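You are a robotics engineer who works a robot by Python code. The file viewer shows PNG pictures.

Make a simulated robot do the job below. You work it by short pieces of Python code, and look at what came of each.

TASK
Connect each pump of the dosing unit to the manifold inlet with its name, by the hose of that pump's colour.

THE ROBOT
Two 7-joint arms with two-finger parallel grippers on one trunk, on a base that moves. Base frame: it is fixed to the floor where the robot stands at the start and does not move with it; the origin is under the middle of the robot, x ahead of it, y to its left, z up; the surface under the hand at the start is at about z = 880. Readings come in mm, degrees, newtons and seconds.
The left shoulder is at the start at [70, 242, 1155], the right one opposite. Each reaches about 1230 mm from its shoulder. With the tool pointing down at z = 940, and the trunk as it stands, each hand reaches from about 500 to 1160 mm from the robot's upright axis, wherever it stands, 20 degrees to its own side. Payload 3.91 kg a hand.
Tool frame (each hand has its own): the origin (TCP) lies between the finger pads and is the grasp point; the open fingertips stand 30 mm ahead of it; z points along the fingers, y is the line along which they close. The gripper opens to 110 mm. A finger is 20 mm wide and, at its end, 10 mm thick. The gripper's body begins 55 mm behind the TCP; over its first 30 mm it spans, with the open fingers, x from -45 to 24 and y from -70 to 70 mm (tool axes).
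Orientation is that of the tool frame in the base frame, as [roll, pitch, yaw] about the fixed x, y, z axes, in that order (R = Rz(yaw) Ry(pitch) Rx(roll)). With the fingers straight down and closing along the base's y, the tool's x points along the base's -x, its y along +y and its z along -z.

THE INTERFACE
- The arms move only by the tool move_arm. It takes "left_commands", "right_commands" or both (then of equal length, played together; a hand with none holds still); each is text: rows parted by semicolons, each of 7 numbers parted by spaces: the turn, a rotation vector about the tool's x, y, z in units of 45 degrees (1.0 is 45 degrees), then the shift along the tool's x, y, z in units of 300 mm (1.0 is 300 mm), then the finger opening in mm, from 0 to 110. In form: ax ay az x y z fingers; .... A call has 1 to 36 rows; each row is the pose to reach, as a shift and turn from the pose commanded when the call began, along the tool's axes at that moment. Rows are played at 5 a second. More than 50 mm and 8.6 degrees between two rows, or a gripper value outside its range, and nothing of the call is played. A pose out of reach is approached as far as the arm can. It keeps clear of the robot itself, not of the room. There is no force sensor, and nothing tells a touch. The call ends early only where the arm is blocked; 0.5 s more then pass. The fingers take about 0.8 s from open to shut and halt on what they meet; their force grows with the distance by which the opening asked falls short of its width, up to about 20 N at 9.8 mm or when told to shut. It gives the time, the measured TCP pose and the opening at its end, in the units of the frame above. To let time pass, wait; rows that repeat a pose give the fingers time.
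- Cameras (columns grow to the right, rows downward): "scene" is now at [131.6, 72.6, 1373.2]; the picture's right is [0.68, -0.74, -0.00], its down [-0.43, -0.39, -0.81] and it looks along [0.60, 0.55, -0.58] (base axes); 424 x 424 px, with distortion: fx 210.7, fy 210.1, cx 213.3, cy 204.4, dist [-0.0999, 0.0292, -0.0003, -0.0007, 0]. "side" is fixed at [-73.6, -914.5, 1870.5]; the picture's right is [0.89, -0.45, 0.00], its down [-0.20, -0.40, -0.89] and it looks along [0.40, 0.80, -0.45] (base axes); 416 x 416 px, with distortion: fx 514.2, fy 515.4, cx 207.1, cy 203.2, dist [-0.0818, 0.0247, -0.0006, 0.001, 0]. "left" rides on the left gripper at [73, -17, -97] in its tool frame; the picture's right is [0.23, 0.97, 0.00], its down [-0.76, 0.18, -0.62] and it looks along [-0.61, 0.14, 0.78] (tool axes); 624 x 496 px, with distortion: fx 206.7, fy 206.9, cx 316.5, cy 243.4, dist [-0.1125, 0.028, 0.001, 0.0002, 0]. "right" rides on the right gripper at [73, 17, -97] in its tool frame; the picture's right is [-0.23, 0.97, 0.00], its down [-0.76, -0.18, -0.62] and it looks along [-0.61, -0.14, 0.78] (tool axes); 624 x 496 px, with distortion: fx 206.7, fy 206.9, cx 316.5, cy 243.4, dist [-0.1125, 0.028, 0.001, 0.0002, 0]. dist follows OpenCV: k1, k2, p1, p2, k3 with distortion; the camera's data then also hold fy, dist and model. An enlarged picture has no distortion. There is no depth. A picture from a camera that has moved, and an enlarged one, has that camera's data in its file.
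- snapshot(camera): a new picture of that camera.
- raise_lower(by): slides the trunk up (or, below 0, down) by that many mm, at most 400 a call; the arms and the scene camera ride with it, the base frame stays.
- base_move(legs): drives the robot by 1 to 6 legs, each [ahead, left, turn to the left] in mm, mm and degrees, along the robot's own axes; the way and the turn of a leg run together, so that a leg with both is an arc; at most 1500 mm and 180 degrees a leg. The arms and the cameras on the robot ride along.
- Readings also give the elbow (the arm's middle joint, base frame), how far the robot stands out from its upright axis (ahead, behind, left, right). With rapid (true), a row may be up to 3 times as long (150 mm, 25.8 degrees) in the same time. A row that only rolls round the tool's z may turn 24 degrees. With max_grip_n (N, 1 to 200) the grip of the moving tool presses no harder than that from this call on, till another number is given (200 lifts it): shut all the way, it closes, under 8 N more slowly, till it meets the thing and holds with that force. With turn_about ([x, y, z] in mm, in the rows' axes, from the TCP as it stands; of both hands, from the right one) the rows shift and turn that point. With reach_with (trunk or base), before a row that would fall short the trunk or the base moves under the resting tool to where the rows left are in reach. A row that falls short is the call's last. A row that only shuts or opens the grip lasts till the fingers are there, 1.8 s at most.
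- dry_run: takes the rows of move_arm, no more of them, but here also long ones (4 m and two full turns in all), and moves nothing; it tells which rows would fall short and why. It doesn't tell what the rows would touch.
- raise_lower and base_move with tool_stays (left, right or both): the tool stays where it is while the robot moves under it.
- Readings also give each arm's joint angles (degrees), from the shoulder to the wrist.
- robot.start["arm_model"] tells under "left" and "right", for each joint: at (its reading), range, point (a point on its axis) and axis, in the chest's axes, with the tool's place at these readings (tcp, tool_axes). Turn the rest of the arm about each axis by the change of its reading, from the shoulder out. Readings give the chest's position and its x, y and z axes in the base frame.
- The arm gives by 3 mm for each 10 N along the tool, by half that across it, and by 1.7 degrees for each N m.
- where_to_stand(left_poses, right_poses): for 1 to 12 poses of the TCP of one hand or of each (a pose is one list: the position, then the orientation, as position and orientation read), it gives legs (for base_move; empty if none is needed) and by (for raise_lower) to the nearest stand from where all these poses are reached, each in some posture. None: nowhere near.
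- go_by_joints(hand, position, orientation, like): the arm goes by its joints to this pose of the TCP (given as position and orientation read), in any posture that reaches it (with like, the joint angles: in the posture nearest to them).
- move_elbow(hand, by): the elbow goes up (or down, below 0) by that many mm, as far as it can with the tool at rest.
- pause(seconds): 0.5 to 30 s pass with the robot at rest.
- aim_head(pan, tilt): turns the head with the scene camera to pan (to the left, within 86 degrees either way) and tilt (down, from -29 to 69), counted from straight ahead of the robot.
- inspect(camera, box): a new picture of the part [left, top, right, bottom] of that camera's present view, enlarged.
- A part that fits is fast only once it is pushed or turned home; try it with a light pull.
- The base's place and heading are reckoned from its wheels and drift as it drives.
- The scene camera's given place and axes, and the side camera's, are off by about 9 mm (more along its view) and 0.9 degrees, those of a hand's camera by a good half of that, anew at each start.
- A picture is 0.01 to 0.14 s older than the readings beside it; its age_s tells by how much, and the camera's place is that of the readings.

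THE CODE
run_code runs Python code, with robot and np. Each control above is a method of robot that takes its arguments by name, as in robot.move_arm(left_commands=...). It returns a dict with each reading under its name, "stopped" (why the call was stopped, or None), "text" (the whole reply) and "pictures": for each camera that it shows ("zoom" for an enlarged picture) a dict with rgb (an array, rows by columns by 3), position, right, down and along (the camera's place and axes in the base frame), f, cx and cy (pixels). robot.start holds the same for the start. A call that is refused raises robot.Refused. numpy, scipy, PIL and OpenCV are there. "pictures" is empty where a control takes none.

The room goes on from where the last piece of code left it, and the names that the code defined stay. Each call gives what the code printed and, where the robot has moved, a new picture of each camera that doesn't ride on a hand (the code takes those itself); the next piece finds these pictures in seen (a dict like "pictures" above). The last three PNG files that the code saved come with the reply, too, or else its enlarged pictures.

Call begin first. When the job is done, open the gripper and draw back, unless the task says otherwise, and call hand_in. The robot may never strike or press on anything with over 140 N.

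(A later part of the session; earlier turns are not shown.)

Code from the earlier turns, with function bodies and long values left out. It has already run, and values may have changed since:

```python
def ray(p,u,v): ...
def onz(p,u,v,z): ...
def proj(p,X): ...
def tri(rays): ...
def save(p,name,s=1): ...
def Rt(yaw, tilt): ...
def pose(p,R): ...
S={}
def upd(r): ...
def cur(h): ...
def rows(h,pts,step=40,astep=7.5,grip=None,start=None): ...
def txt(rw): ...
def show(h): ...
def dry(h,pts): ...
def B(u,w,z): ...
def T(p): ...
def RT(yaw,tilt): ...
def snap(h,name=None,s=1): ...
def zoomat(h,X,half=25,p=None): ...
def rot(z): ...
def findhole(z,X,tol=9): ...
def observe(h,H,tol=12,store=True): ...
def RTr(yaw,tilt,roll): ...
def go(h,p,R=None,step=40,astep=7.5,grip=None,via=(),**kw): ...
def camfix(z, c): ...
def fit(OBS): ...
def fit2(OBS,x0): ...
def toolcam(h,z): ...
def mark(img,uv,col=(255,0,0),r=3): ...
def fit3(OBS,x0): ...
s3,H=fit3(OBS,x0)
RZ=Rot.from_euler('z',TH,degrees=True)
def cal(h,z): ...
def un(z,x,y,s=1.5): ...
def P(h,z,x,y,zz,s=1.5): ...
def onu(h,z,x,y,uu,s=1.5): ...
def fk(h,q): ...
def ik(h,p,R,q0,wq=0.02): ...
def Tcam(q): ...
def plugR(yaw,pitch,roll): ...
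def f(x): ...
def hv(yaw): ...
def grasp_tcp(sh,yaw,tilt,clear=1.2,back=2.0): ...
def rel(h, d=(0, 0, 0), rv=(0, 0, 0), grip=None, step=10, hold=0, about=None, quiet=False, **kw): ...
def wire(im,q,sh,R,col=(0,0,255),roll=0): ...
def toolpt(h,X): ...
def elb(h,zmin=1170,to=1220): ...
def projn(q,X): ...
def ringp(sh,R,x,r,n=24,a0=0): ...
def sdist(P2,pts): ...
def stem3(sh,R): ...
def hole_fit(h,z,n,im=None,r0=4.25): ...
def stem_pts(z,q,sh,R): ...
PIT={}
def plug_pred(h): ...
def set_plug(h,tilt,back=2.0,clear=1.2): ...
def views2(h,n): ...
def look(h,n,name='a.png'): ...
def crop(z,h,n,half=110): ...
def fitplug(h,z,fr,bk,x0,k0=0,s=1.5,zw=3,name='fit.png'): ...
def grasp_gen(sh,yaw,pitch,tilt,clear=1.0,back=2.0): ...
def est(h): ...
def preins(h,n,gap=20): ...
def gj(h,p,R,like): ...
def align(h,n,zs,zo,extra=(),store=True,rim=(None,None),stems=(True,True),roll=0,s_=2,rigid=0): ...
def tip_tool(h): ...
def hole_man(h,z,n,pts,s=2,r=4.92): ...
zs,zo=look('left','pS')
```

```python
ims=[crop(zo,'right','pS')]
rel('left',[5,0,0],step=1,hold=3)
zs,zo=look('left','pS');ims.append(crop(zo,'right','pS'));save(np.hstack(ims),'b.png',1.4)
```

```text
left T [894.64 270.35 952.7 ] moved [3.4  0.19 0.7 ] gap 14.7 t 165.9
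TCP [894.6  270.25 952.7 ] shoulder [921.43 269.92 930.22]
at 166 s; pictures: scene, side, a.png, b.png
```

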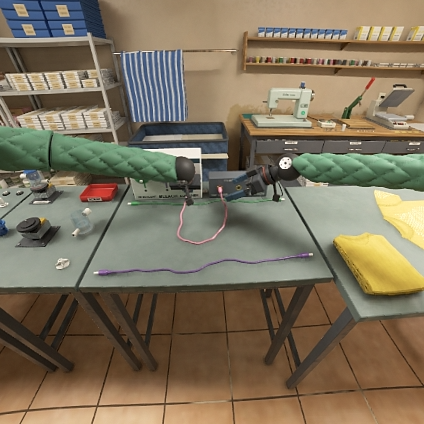

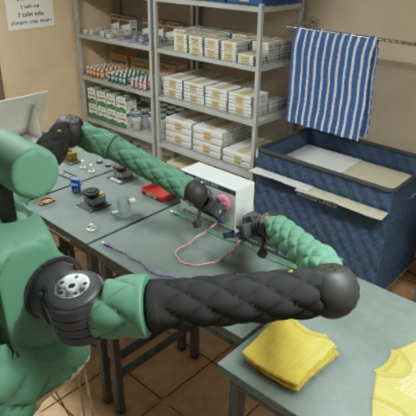

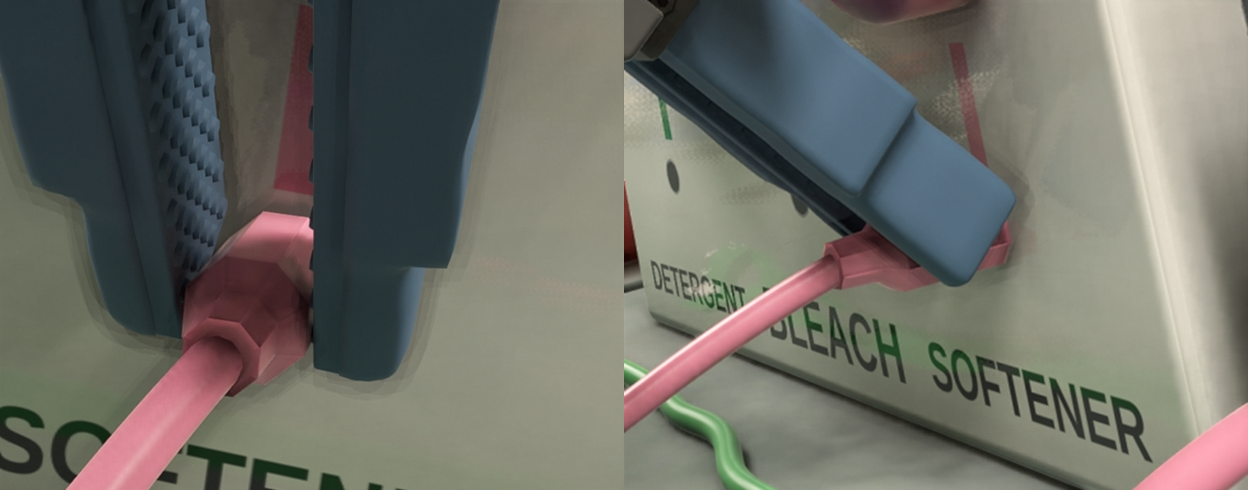

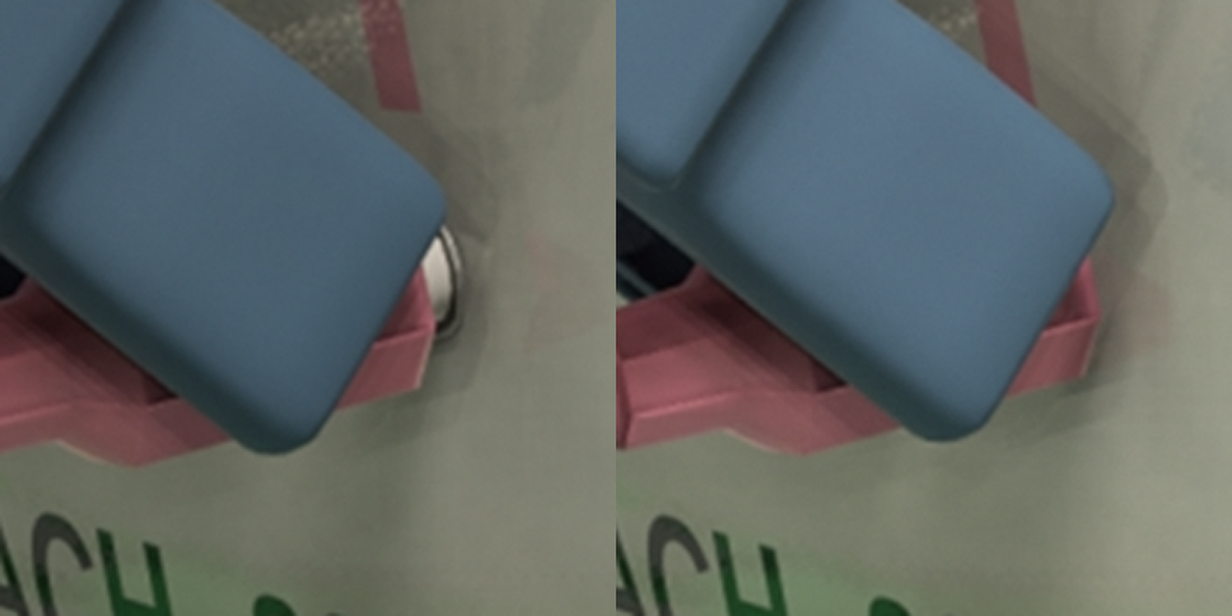

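```python
def cr(h,n,ims):
    zs,zo=look(h,n);ims.append(crop(zo,'left' if h=='right' else 'right',n));return zs,zo
ims=[]
rel('left',[-5,0,0],step=2);rel('left',grip=24,hold=2)
rel('left',[-4,0,-0.5],step=2);cr('left','pS',ims)
rel('left',grip=0,hold=4)
rel('left',[7,0,0],step=1.2,hold=3);cr('left','pS',ims)
rel('left',[-11,0,0],step=1.5,hold=3);cr('left','pS',ims)
rel('left',[4,0,0],step=2)
save(np.hstack(ims),'b.png')
```

```text
left T [894.51 270.29 952.5 ] moved [-0.09  0.04 -0.2 ] gap 14.7 t 167.2
left T [896.66 268.92 953.5 ] moved [ 2.15 -1.37  1.  ] gap 24.0 t 168.4
left T [892.59 269.21 954.3 ] moved [-4.07  0.28  0.8 ] gap 24.0 t 169.3
TCP [892.59 269.21 954.2 ] shoulder [919.68 268.7  932.05]
left T [892.68 269.17 953.8 ] moved [ 0.09 -0.04 -0.4 ] gap 14.7 t 171.1
left T [893.09 269.12 954.  ] moved [ 0.41 -0.05  0.2 ] gap 14.6 t 173.0
TCP [893.13 269.21 954.  ] shoulder [919.92 268.9  931.47]
left T [892.36 269.72 951.2 ] moved [-0.77  0.51 -2.8 ] gap 14.6 t 175.8
TCP [892.27 269.76 951.2 ] shoulder [919.55 269.16 929.29]
left T [892.36 269.72 951.4 ] moved [ 0.09 -0.04  0.2 ] gap 14.6 t 176.9
at 177 s; pictures: scene, side, a.png, b.png
```

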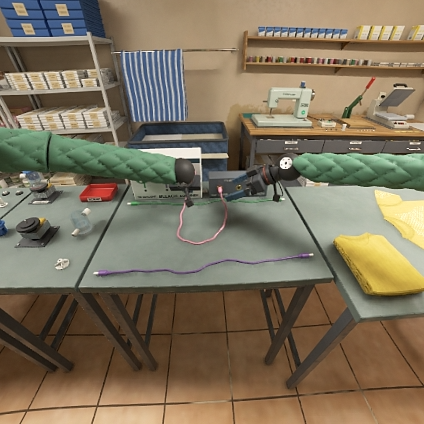

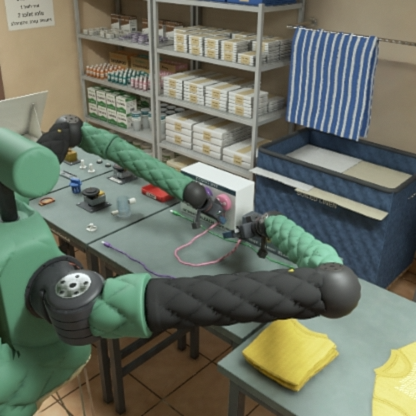

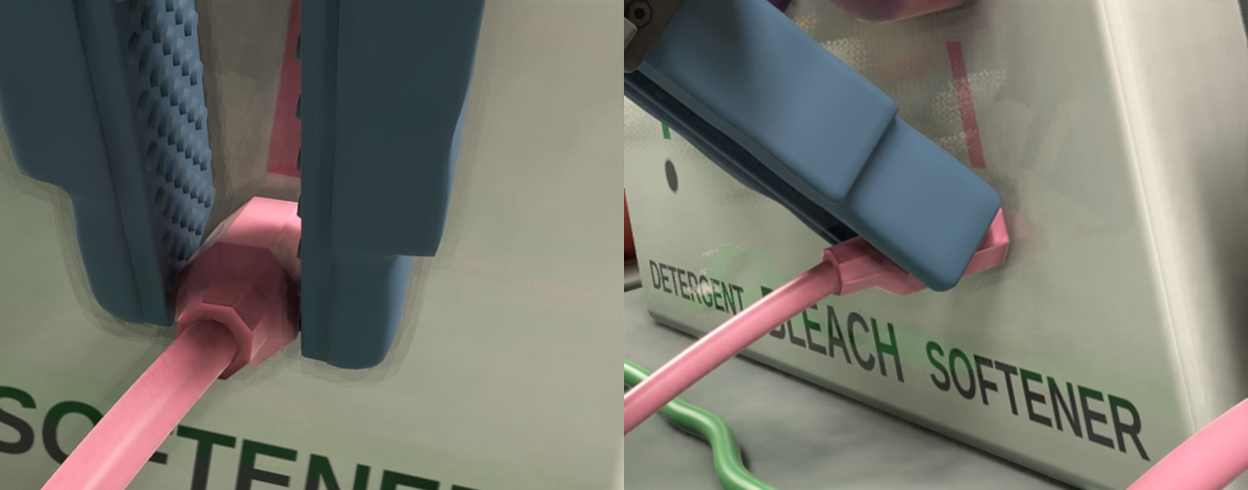

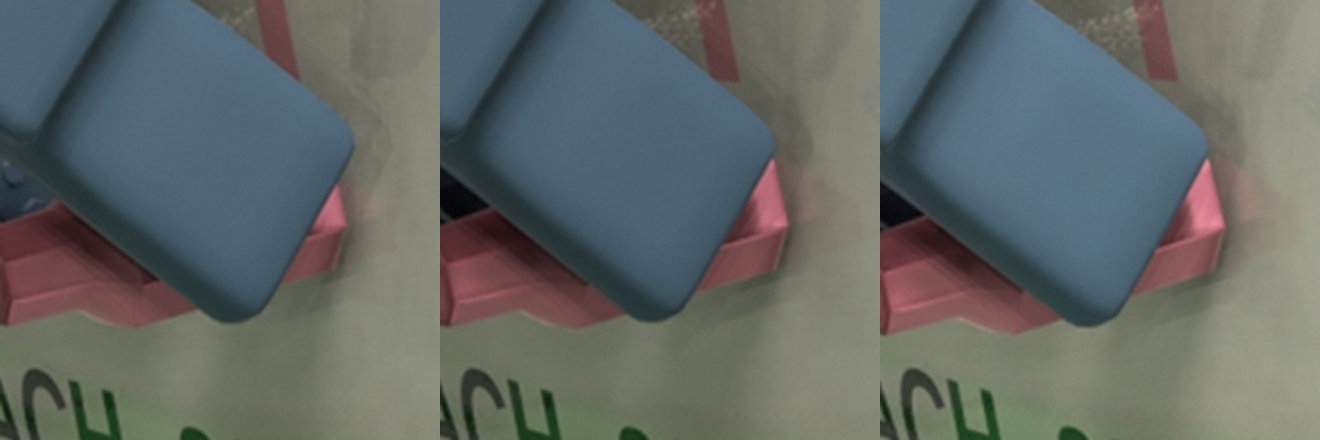

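```python
rel('left',grip=32,hold=3)
rel('left',[-35,0,45],step=10)
zo=zoomat('right',H['pS']-B(12,0,0),30);save(rot(zo),'a.png',1.5)
go('left',B(760,470,1080),RT(0,35));elb('left')
go('right',B(770,-60,1080),RT(20,35));elb('right')
b=robot.inspect(camera='scene',box=[60,130,340,300])['pictures']['zoom'];save(b,'b.png',2)
zt=zoomat('left',B(950,680,900),80);save(rot(zt),'c.png',1.5)
```

```text
left T [892.31 269.31 951.4 ] moved [-0.05 -0.41  0.  ] gap 32.1 t 178.0
left T [858.59 269.14 995.  ] moved [-33.72  -0.18  43.6 ] gap 32.1 t 179.7
left T [ 757.27  471.35 1083.2 ] err [-2.73  1.35  3.2 ] gap 32.1 j [ 121.   60. -118.  123.   69.  -66.   70.] t 181.9
elbow [ 363.  886. 1312.] [ 121.   60. -118.  123.   69.  -66.   70.]
right T [ 769.81  -62.43 1077.8 ] err [-0.19 -2.43 -2.2 ] gap 110.2 j [ 128.   54. -129.  119.   80.  -47.   47.] t 184.0
elbow [ 343. -468. 1363.] [ 128.   54. -129.  119.   80.  -47.   47.]
at 184 s; pictures: scene, side, a.png, b.png, c.png
```

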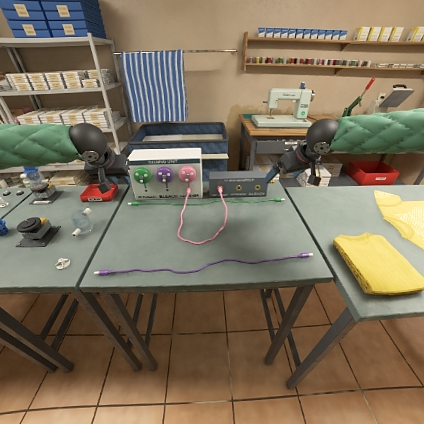

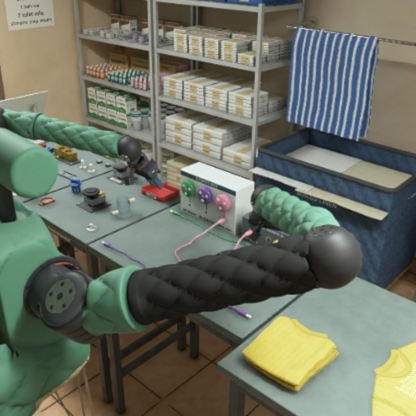

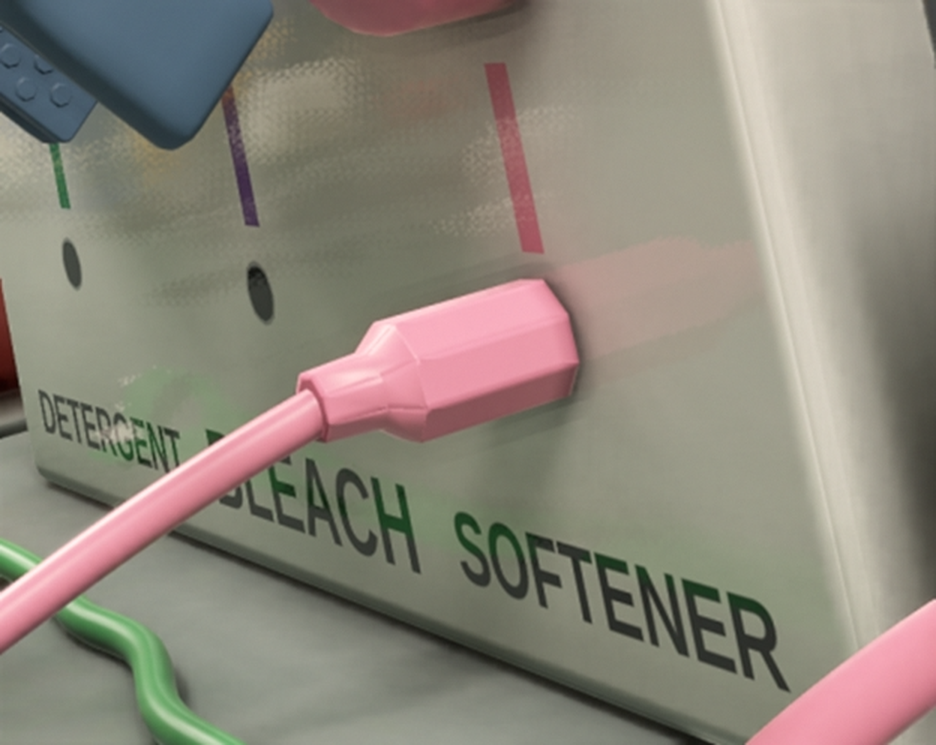

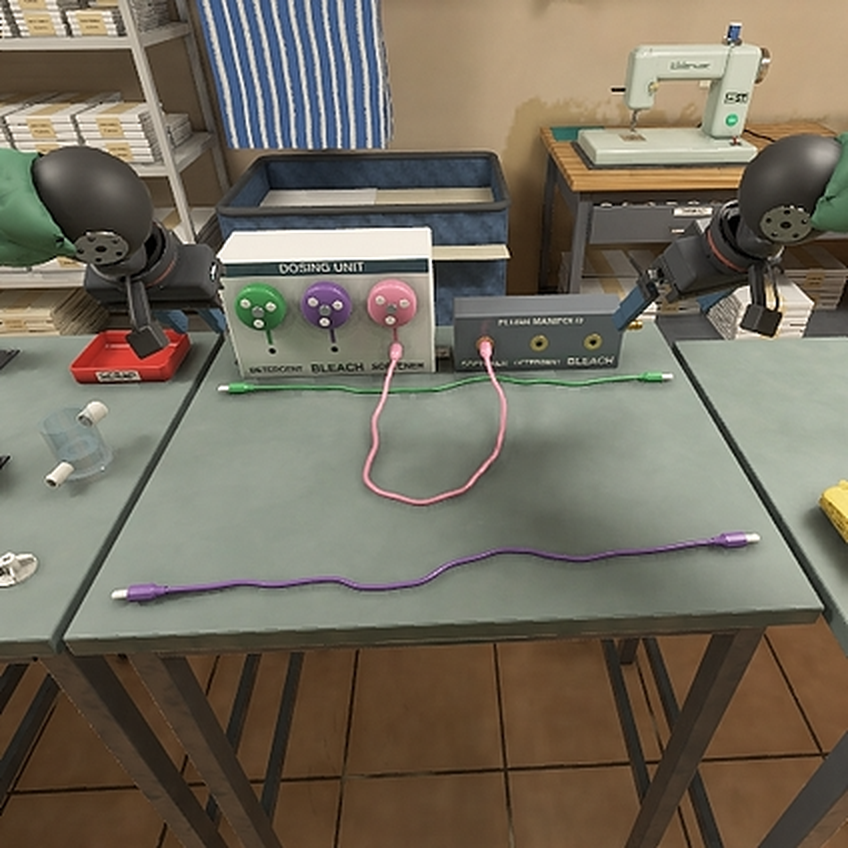

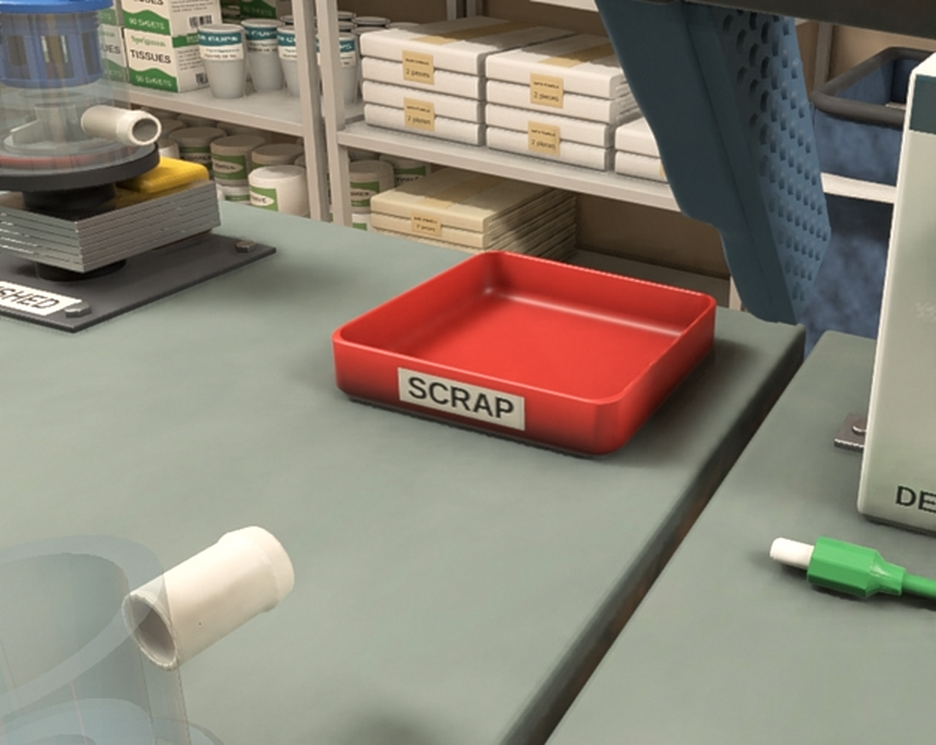

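```python
print('tray',P('left',zt,337,392,880),P('left',zt,613,455,880),onu('left',zt,618,400,P('left',zt,613,455,880)[0]))
X,e=tri([ray(cal('left',zt),*un(zt,272,562)),ray(b,99/2,409/2)]);print('nozzle',T(X),e)
print('green tip',P('left',zt,772,548,888),P('left',zt,812,559,888))
for n,p,R in [('rev',B(891,522,912),RT(-90,38)),('rev2',B(830,500,925),RT(-90,30))]:
    q,e=ik('left',p,R,S['left_joint angles']);print(n,q.round(0),round(e,1),[T(x).round(0) for x in fk('left',q)[2][3:6]])
    q,e=ik('left',p,R,[100,45,-110,90,120,-50,-70]);print(n,q.round(0),round(e,1),[T(x).round(0) for x in fk('left',q)[2][3:6]])
dry('left',[(B(820,540,1060),RT(-60,38)),(B(880,545,1000),RT(-90,38)),(B(891,522,912),RT(-90,38))])
```

```text
tray [924.8  745.82 880.  ] [927.75 612.22 880.  ] [927.75 610.57 907.7 ]
nozzle [830.61 679.14 888.52] [0.8605540540820261, 0.8605540540821778]
green tip [890.4  526.13 888.  ] [890.02 510.39 888.  ]
rev [ 80.  54. -87.  81. 121. -68. -70.] 0.0 [array([ 437.,  844., 1113.]), array([ 594.,  801., 1094.]), array([ 891.,  639., 1062.])]
rev [  94.   53. -108.   81.  133.  -61.  -76.] 0.0 [array([ 448.,  838., 1183.]), array([ 602.,  796., 1146.]), array([ 891.,  639., 1062.])]
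rev2 [ 89.  58. -96.  94. 115. -65. -60.] 0.0 [array([ 415.,  866., 1158.]), array([ 563.,  799., 1135.]), array([ 830.,  595., 1090.])]
rev2 [ 101.   56. -114.   94.  123.  -59.  -64.] 0.0 [array([ 423.,  857., 1218.]), array([ 569.,  793., 1179.]), array([ 830.,  595., 1090.])]
every row is in reach
at 184 s; pictures: scene, side
```

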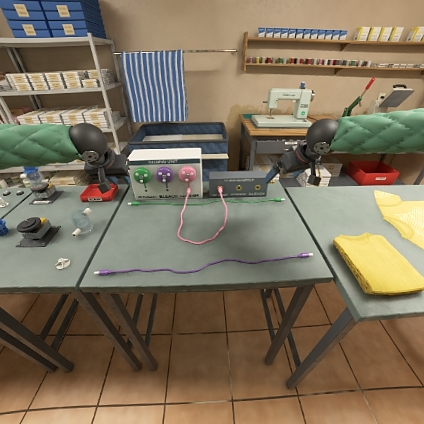

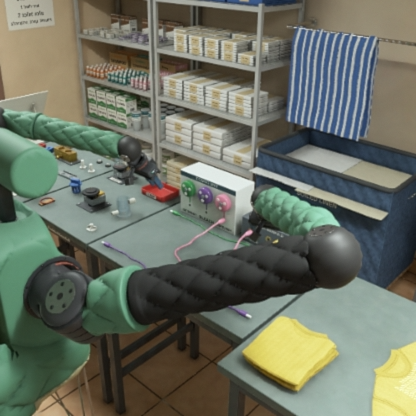

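```python
go('left',B(830,550,1050),RT(-55,38),grip=30,step=25);elb('left')
go('left',B(885,535,990),RT(-88,38),step=20);elb('left')
go('left',B(890,523,945),RT(-88,38),step=12)
upd(robot.pause(seconds=0.5));est('left')
z=zoomat('left',B(895,500,900),50);save(rot(z),'a.png',1.5);snap('left','b.png')
sc=robot.inspect(camera='scene',box=[70,150,170,240])['pictures']['zoom'];save(sc,'c.png',1.5)
```

```text
left T [ 831.19  550.99 1046.8 ] err [ 1.19  0.99 -3.2 ] gap 29.9 j [ 112.   66. -114.  104.  112.  -48.  -24.] t 186.7
elbow [ 335.  916. 1245.] [ 112.   66. -114.  104.  112.  -48.  -24.]
left T [886.34 534.75 992.6 ] err [ 1.34 -0.25  2.6 ] gap 29.9 j [ 100.   56. -106.   85.  132.  -65.  -69.] t 188.6
elbow [ 421.  862. 1211.] [ 100.   56. -106.   85.  132.  -65.  -69.]
left T [887.91 521.6  944.8 ] err [-2.09 -1.4  -0.2 ] gap 29.9 j [  96.   55. -106.   85.  130.  -62.  -71.] t 190.7
read [888.09 522.07 944.1 ] cam [887.45 523.33 944.26]
at 191 s; pictures: scene, side, a.png, b.png, c.png
```

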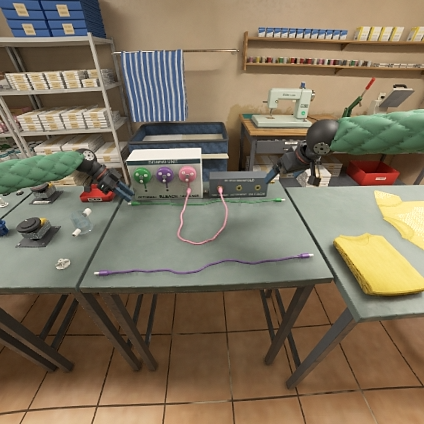

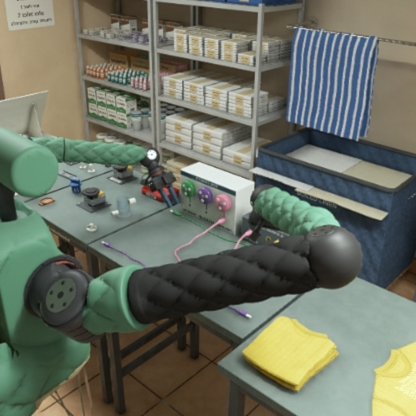

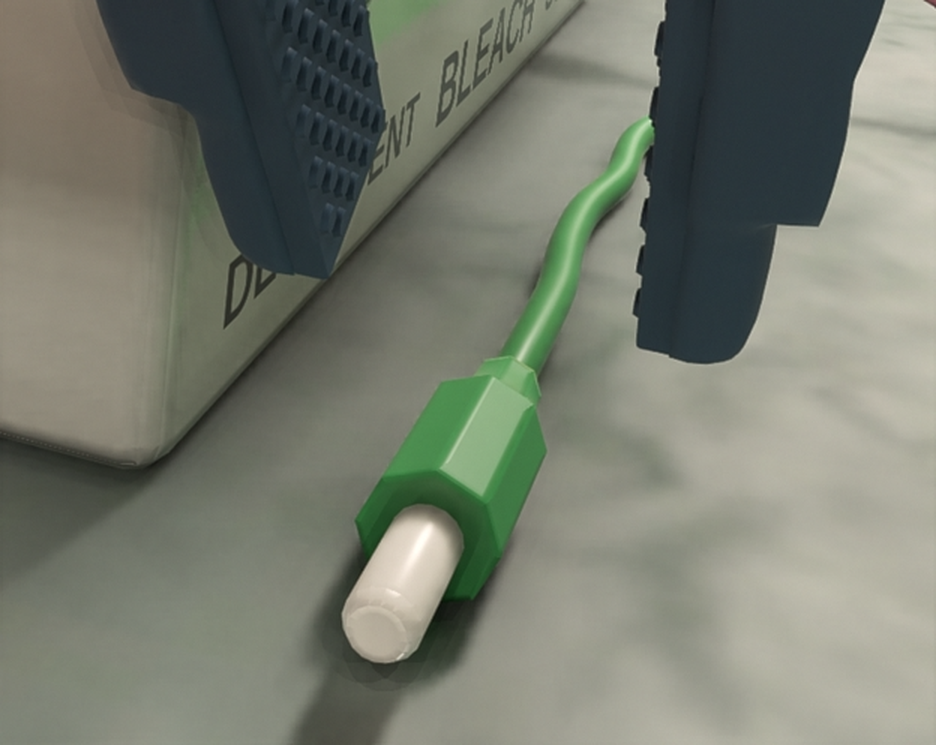

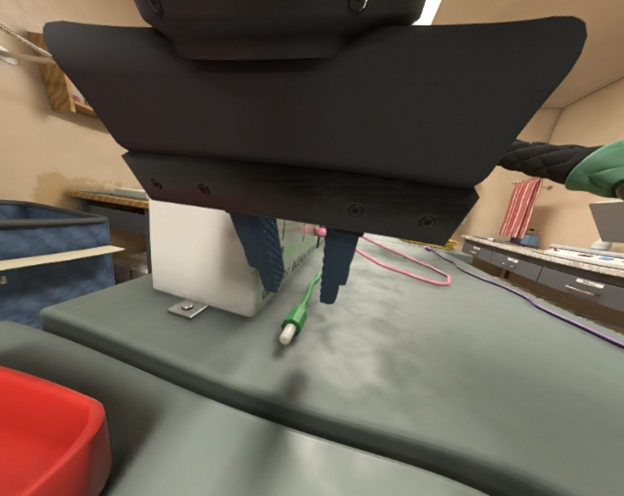

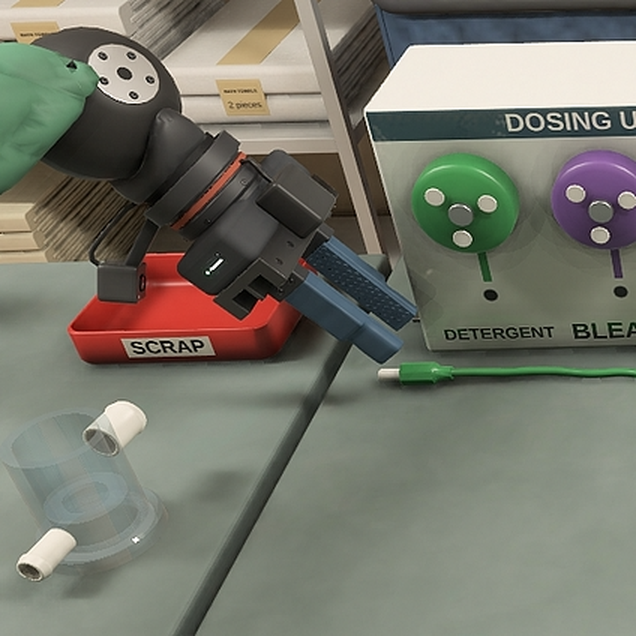

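```python
rel('left',np.array([890.5,514,918])-est('left'),step=6)
rel('left',np.array([890.5,514,911.5])-est('left'),step=3)
rel('left',grip=0,hold=4)
z=zoomat('left',B(895,500,900),50);save(rot(z),'a.png',1.5)
rel('left',[0,0,12],step=4)
rel('left',[-45,-5,10],step=6)
sc=robot.inspect(camera='scene',box=[60,150,320,300])['pictures']['zoom'];save(sc,'c.png',2)
```

```text
read [888.09 522.07 944.1 ] cam [887.45 523.33 944.26]
left T [891.15 512.21 917.8 ] moved [  3.06  -9.86 -26.3 ] gap 29.9 t 192.5
read [891.15 512.21 917.8 ] cam [890.38 513.42 918.86]
left T [889.23 513.91 912.2 ] moved [-1.92  1.7  -5.6 ] gap 29.9 t 193.6
left T [889.64 513.86 912.5 ] moved [ 0.41 -0.05  0.3 ] gap 14.6 t 194.9
left T [891.26 514.73 923.3 ] moved [ 1.62  0.87 10.8 ] gap 14.6 t 195.8
left T [846.37 509.22 934.2 ] moved [-44.89  -5.51  10.9 ] gap 14.6 t 197.8
at 198 s; pictures: scene, side, a.png, c.png
```

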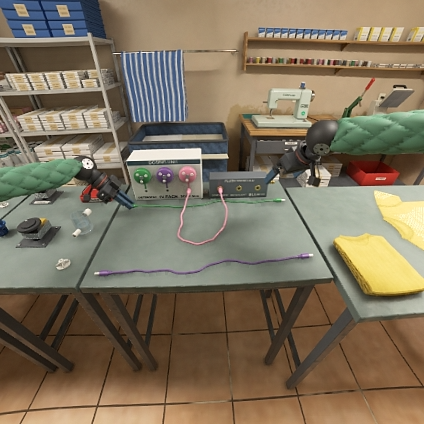

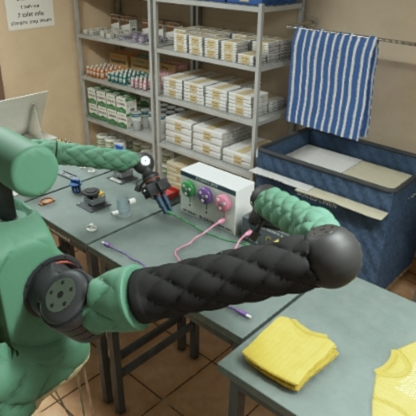

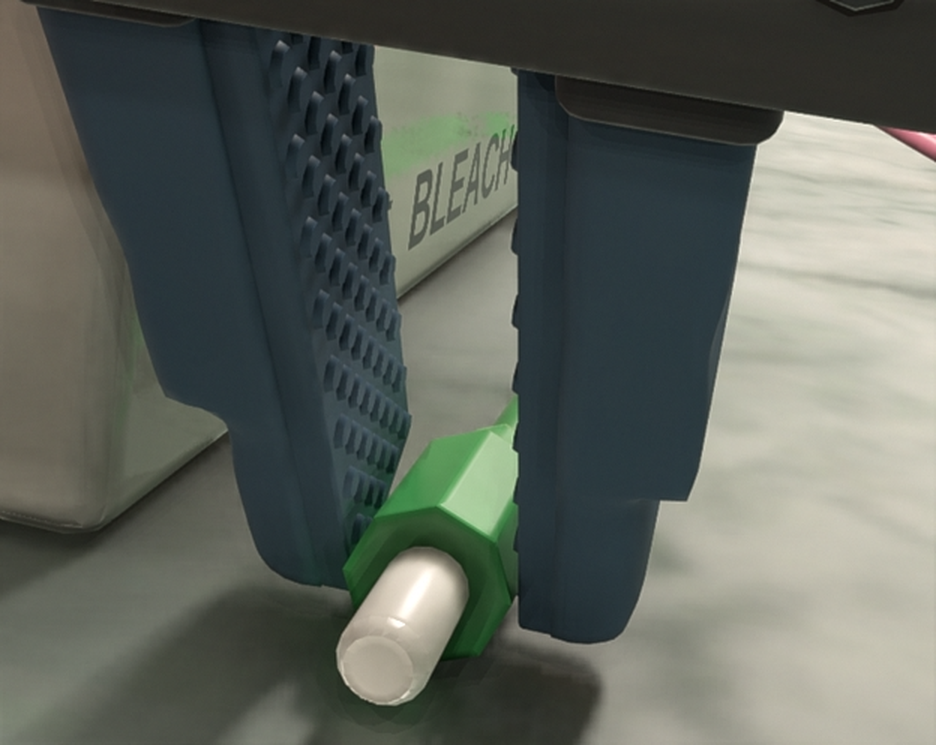

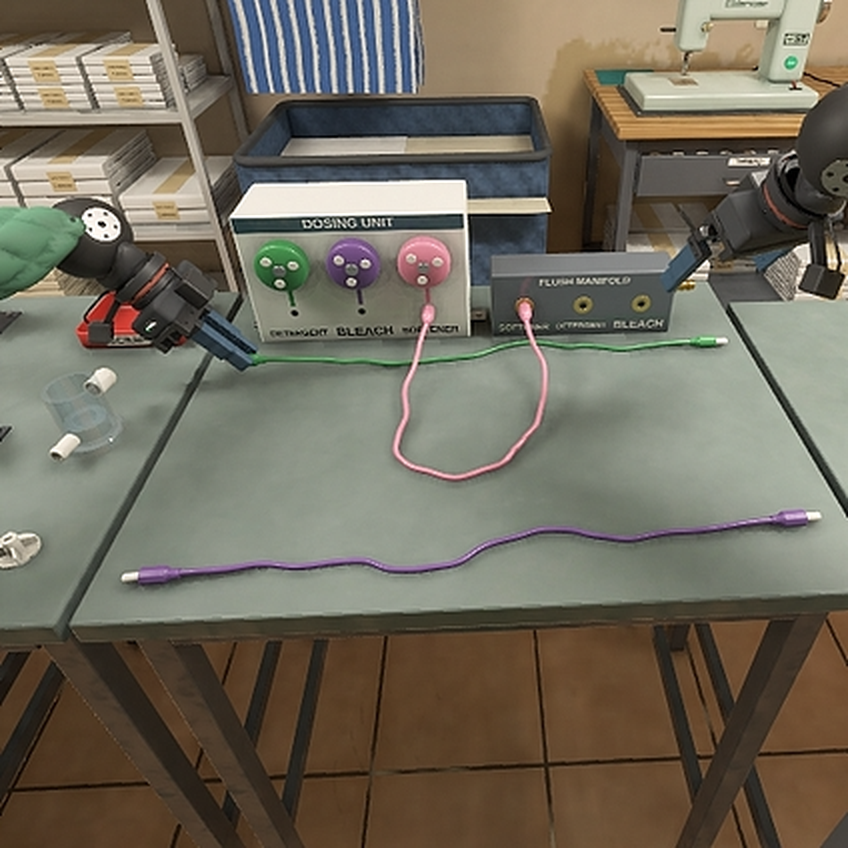

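```python
go('left',B(820,488,930),RT(-102,30),step=8,astep=3)
rel('left',np.array([820,488,915])-est('left'),step=4)
sc=robot.inspect(camera='scene',box=[70,160,170,250])['pictures']['zoom'];save(sc,'a.png',1.5)
rel('left',grip=34,hold=3)
rel('left',[0,12,50],step=10)
upd(robot.pause(seconds=1))
z=zoomat('left',B(820,475,890),50);save(rot(z),'b.png',1.5)
sc=robot.inspect(camera='scene',box=[60,150,320,300])['pictures']['zoom'];save(sc,'c.png',2)
```

```text
left T [817.86 486.99 928.6 ] err [-2.14 -1.01 -1.4 ] gap 14.6 j [  99.   56. -109.   94.  123.  -66.  -72.] t 199.4
read [817.86 486.99 928.6 ] cam [817.14 488.41 929.51]
left T [820.82 487.99 916.  ] moved [  2.96   1.   -12.6 ] gap 14.6 t 200.6
left T [821.47 489.67 916.2 ] moved [0.65 1.68 0.2 ] gap 33.3 t 201.7
left T [819.   499.95 966.9 ] moved [-2.47 10.28 50.7 ] gap 33.3 t 203.5
at 205 s; pictures: scene, side, a.png, b.png, c.png
```

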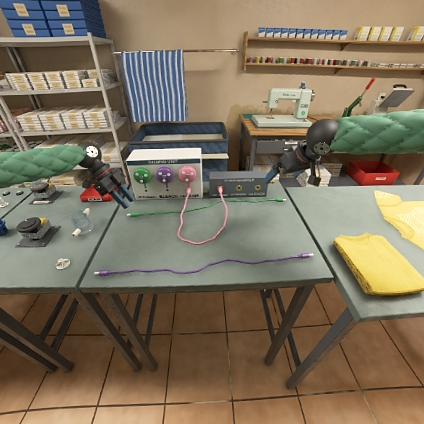

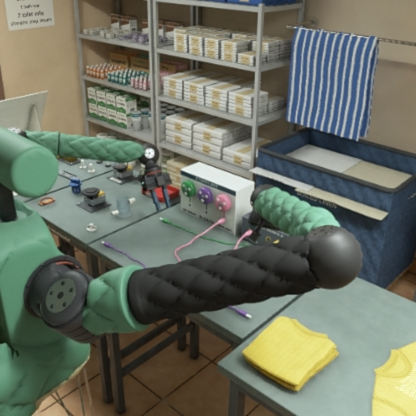

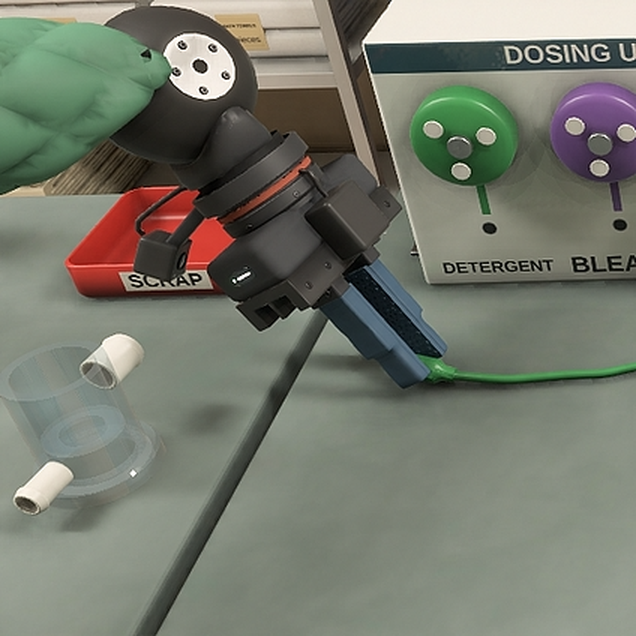

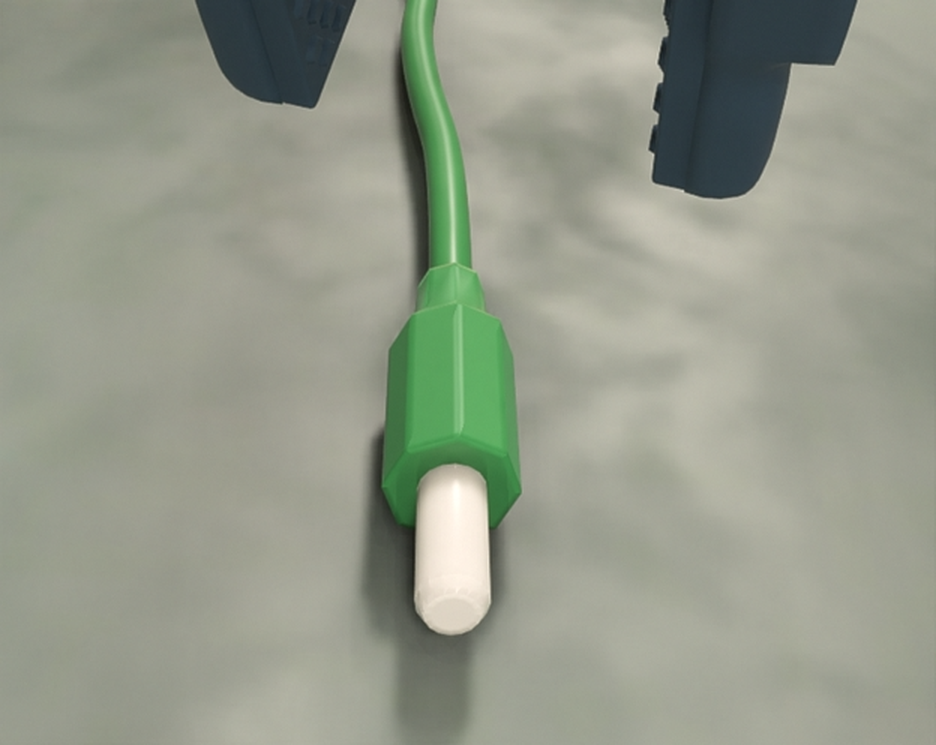

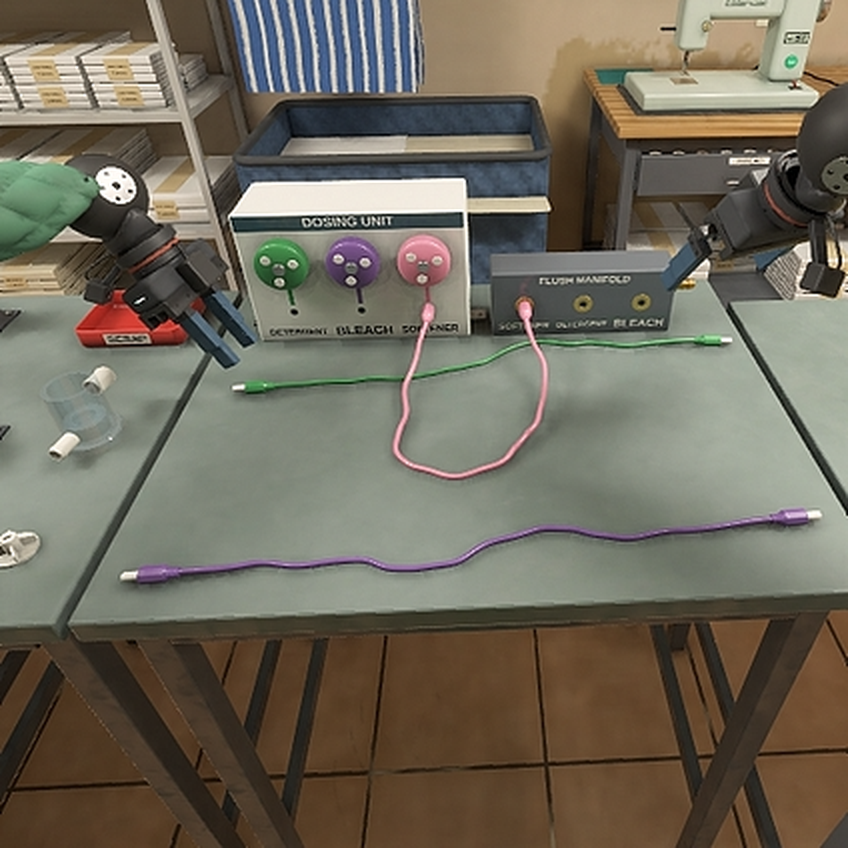

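```python
pg=fitplug('left',z,[(522,491),(506,453),(459,432),(407,449),(382,486)],[(513,354),(499,319),(459,302),(413,315),(389,349)],[815,490,888,93,0,0])
g,Rg,PIT['left']=grasp_gen(np.r_[pg[:2],888],pg[3],0,40,back=2.8);print(g)
go('left',B(780,500,1060),RT(-50,30),step=25);elb('left')
go('left',B(770,480,1050),RT(20,30),step=25);elb('left')
dry('left',[(B(*(g+[-20,0,90])),RZ*Rg),(B(*g),RZ*Rg)])
print(ik('left',B(*g),RZ*Rg,S['left_joint angles']))
```

```text
plug [816.57 491.93 887.94  93.53   0.6   -0.07] res 0.5655506243351163
[818.4  462.24 910.41]
left T [ 779.99  499.13 1059.5 ] err [-0.01 -0.87 -0.5 ] gap 33.3 j [ 116.   64. -115.  112.  101.  -54.   -4.] t 206.4
elbow [ 342.  905. 1273.] [ 116.   64. -115.  112.  101.  -54.   -4.]
left T [ 770.26  479.74 1050.5 ] err [ 0.26 -0.26  0.5 ] gap 33.3 j [ 120.   55. -121.  119.   71.  -74.   88.] t 208.8
elbow [ 395.  857. 1322.] [ 120.   55. -121.  119.   71.  -74.   88.]
every row is in reach
(array([ 106.11,   33.11, -125.62,   95.38,   83.59,  -98.16,  153.52]), np.float64(0.01073186188261793))
at 209 s; pictures: scene, side, fit.png
```

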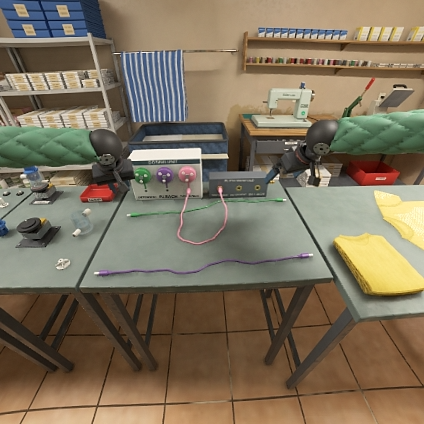

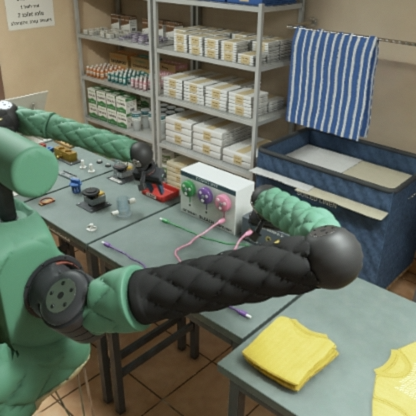

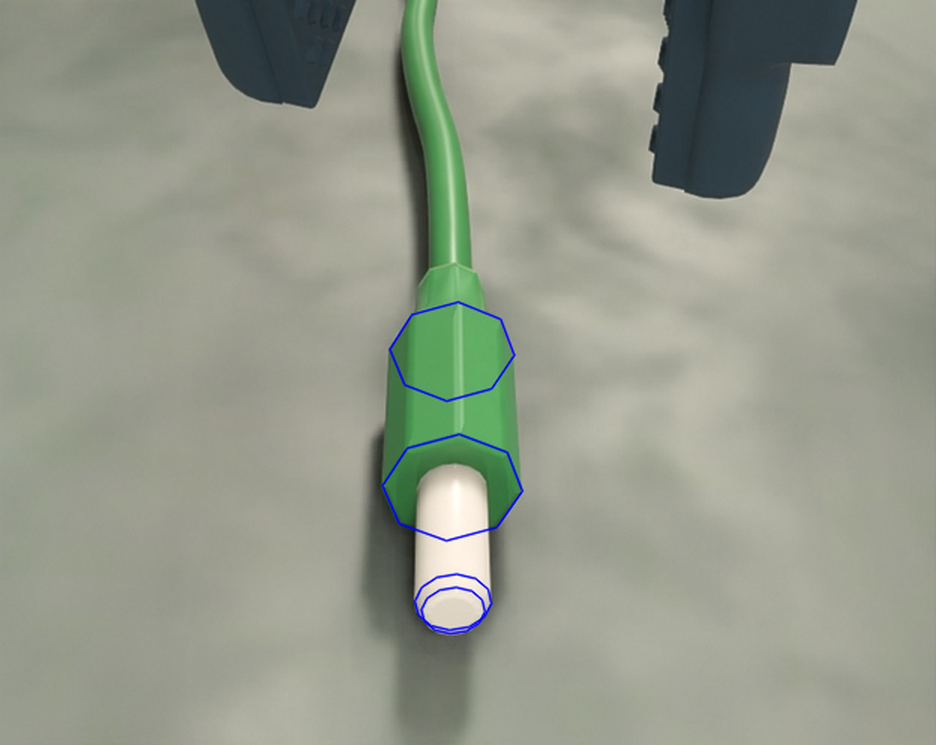

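```python
go('left',B(*(g+[-20,0,90])),RZ*Rg,step=25,grip=36);elb('left')
go('left',B(*(g+[0,0,25])),RZ*Rg,step=12)
upd(robot.pause(seconds=0.7));est('left')
def overlay(h,sh,Rp,roll=0,half=42):
    z=zoomat(h,B(*(sh+Rp.apply([-10,0,5]))),half);im=z['rgb'].copy();wire(im,Tcam(cal(h,z)),sh,Rp,roll=roll);save(im[::-1,::-1].copy(),'a.png',1.5);return z
z=overlay('left',pg[:3],plugR(pg[3],0,0))
```

```text
left T [800.03 464.39 998.2 ] err [ 1.63  2.15 -2.21] gap 35.7 j [ 112.   36. -123.  101.   87. -105.  153.] t 211.8
elbow [ 519.  724. 1323.] [ 112.   36. -123.  101.   87. -105.  153.]
left T [819.79 461.7  935.7 ] err [ 1.39 -0.54  0.29] gap 35.7 j [ 108.   34. -123.   97.   84. -101.  154.] t 214.0
read [819.7  461.74 935.8 ] cam [821.01 463.05 936.16]
at 215 s; pictures: scene, side, a.png
```

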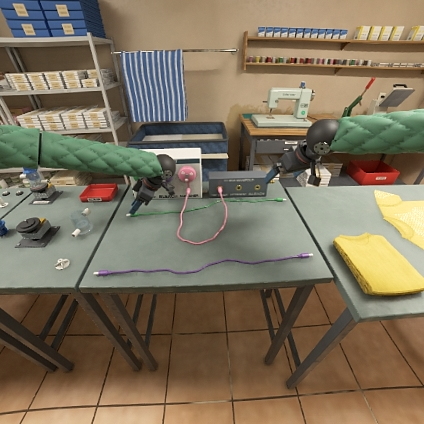

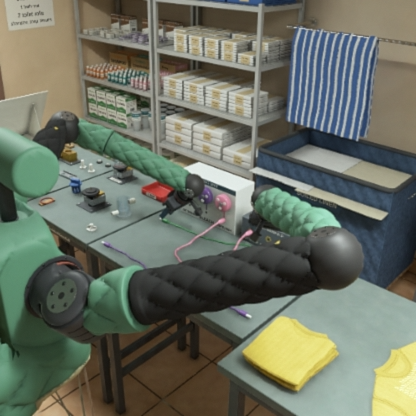

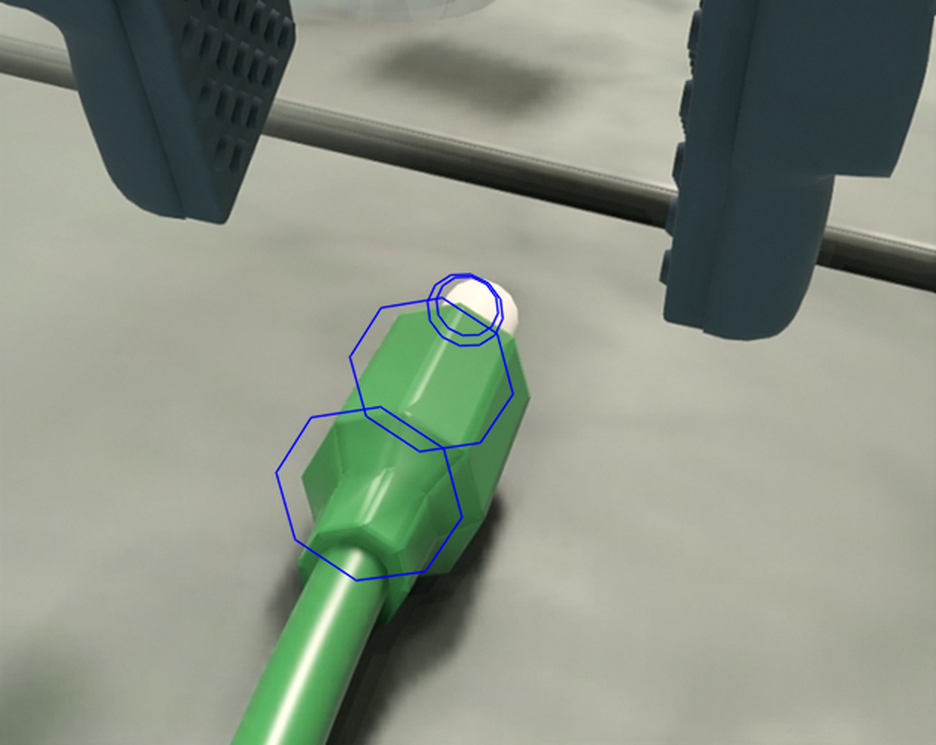

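```python
pg=fitplug('left',z,[None,(400,313),(460,302),(513,338),(530,399)],[(302,477),(335,422),(404,412),(467,453),(484,520)],[818,492,888,93,0,0])
g,Rg_,PIT['left']=grasp_gen(np.r_[pg[:2],888],93.5,0,40,back=2.8);print(g)
def descend(h,g):
    rel(h,g+[0,0,5]-est(h),step=6);upd(robot.pause(seconds=0.5))
    rel(h,g-est(h),step=2);upd(robot.pause(seconds=0.5));print('left over',g-est(h))
descend('left',g)
rel('left',grip=0,hold=5);est('left')
rel('left',[0,0,30],step=8)
z=zoomat('left',toolpt('left',PIT['left'][0]),42)
im=z['rgb'].copy();wire(im,toolcam('left',z),*PIT['left']);save(im[::-1,::-1].copy(),'b.png',1.5)
```

```text
plug [818.15 492.82 887.48  94.19  -0.24   0.16] res 0.7224931566325636
[819.97 463.13 910.41]
read [819.7  461.74 935.8 ] cam [821.01 463.05 936.16]
left T [818.83 462.83 915.5 ] moved [ -0.87   1.08 -20.3 ] gap 35.7 t 215.9
read [818.89 462.7  915.7 ] cam [820.7  463.72 916.16]
left T [818.44 462.65 911.1 ] moved [-0.45 -0.04 -4.6 ] gap 35.7 t 217.2
read [818.46 462.97 911.  ] cam [819.26 464.37 910.66]
left over [ 1.11 -0.54 -0.42]
left T [818.59 463.03 910.7 ] moved [ 0.13  0.06 -0.3 ] gap 14.4 t 219.5
read [818.59 463.03 910.7 ] cam [819.56 464.5  910.44]
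left T [818.45 461.58 939.5 ] moved [-0.13 -1.45 28.8 ] gap 14.4 t 220.7
at 221 s; pictures: scene, side, fit.png, b.png
```

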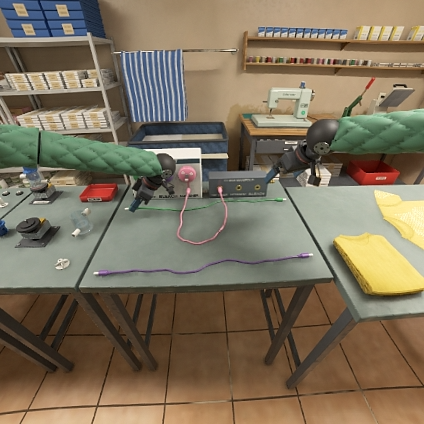

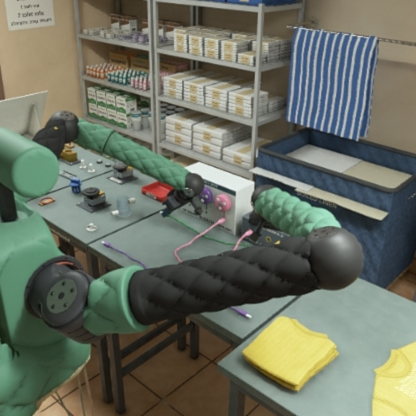

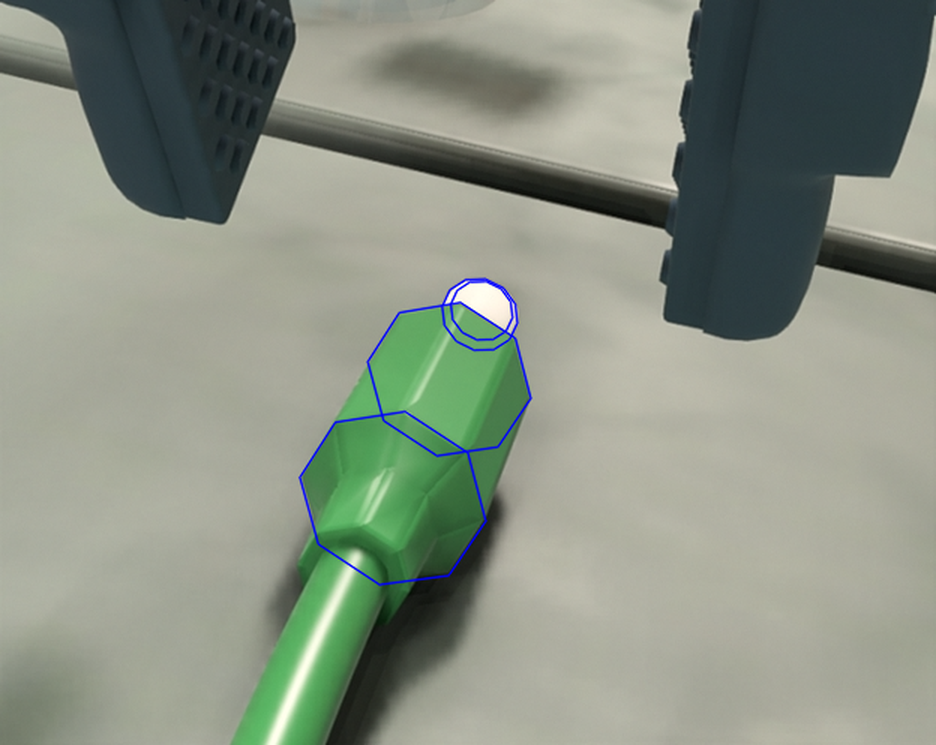

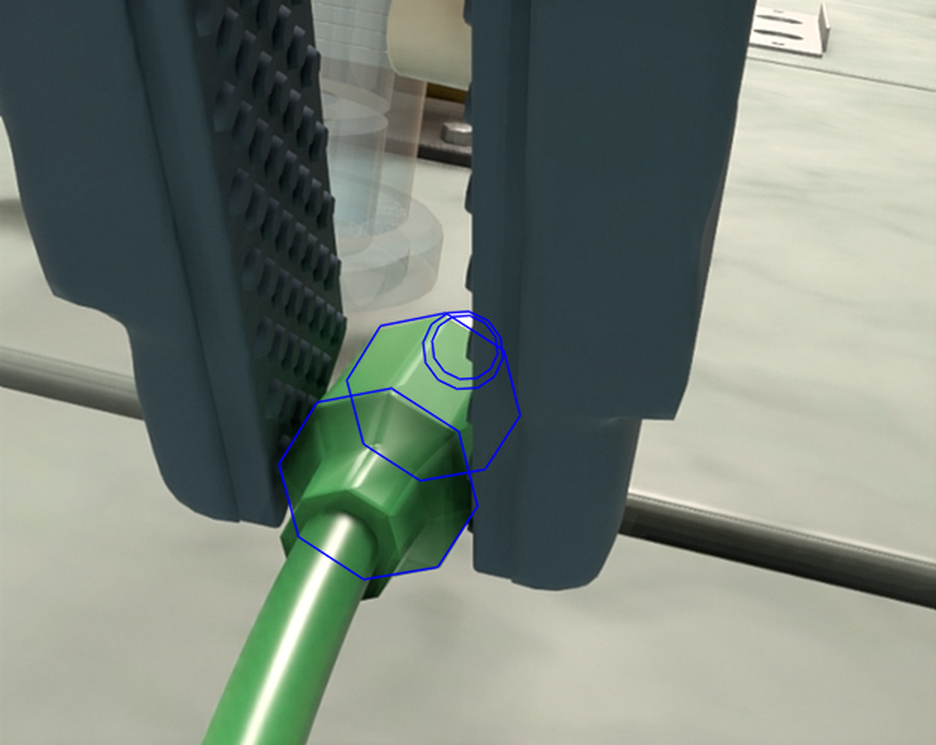

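```python
dry('right',[(B(820,-110,1060),RT(-40,10)),(B(885,-120,1000),RT(-90,0)),(B(890,-120,911),RT(-90,0))])
go('right',B(820,-110,1060),RT(-40,10),grip=32,step=25);elb('right')
go('right',B(887,-122,975),RT(-90,0),via=[(B(870,-122,1030),RT(-90,0))],step=20);elb('right')
upd(robot.pause(seconds=0.7));est('right')
z=zoomat('right',B(891,-120,890),45);save(rot(z),'a.png',1.5);snap('right','b.png')
```

```text
every row is in reach
right T [ 817.64 -108.21 1060.4 ] err [-2.36  1.79  0.4 ] gap 31.6 j [ 120.   45. -122.  101.   98.  -76.   89.] t 223.0
elbow [ 418. -413. 1356.] [ 120.   45. -122.  101.   98.  -76.   89.]
right T [ 887.84 -121.57  975.2 ] err [0.84 0.43 0.2 ] gap 31.6 j [ 112.   40. -124.   86.  108.  -72.  126.] t 225.5
elbow [ 466. -380. 1311.] [ 112.   40. -124.   86.  108.  -72.  126.]
read [ 887.77 -121.75  975.  ] cam [ 888.53 -122.88  974.49]
at 226 s; pictures: scene, side, a.png, b.png
```

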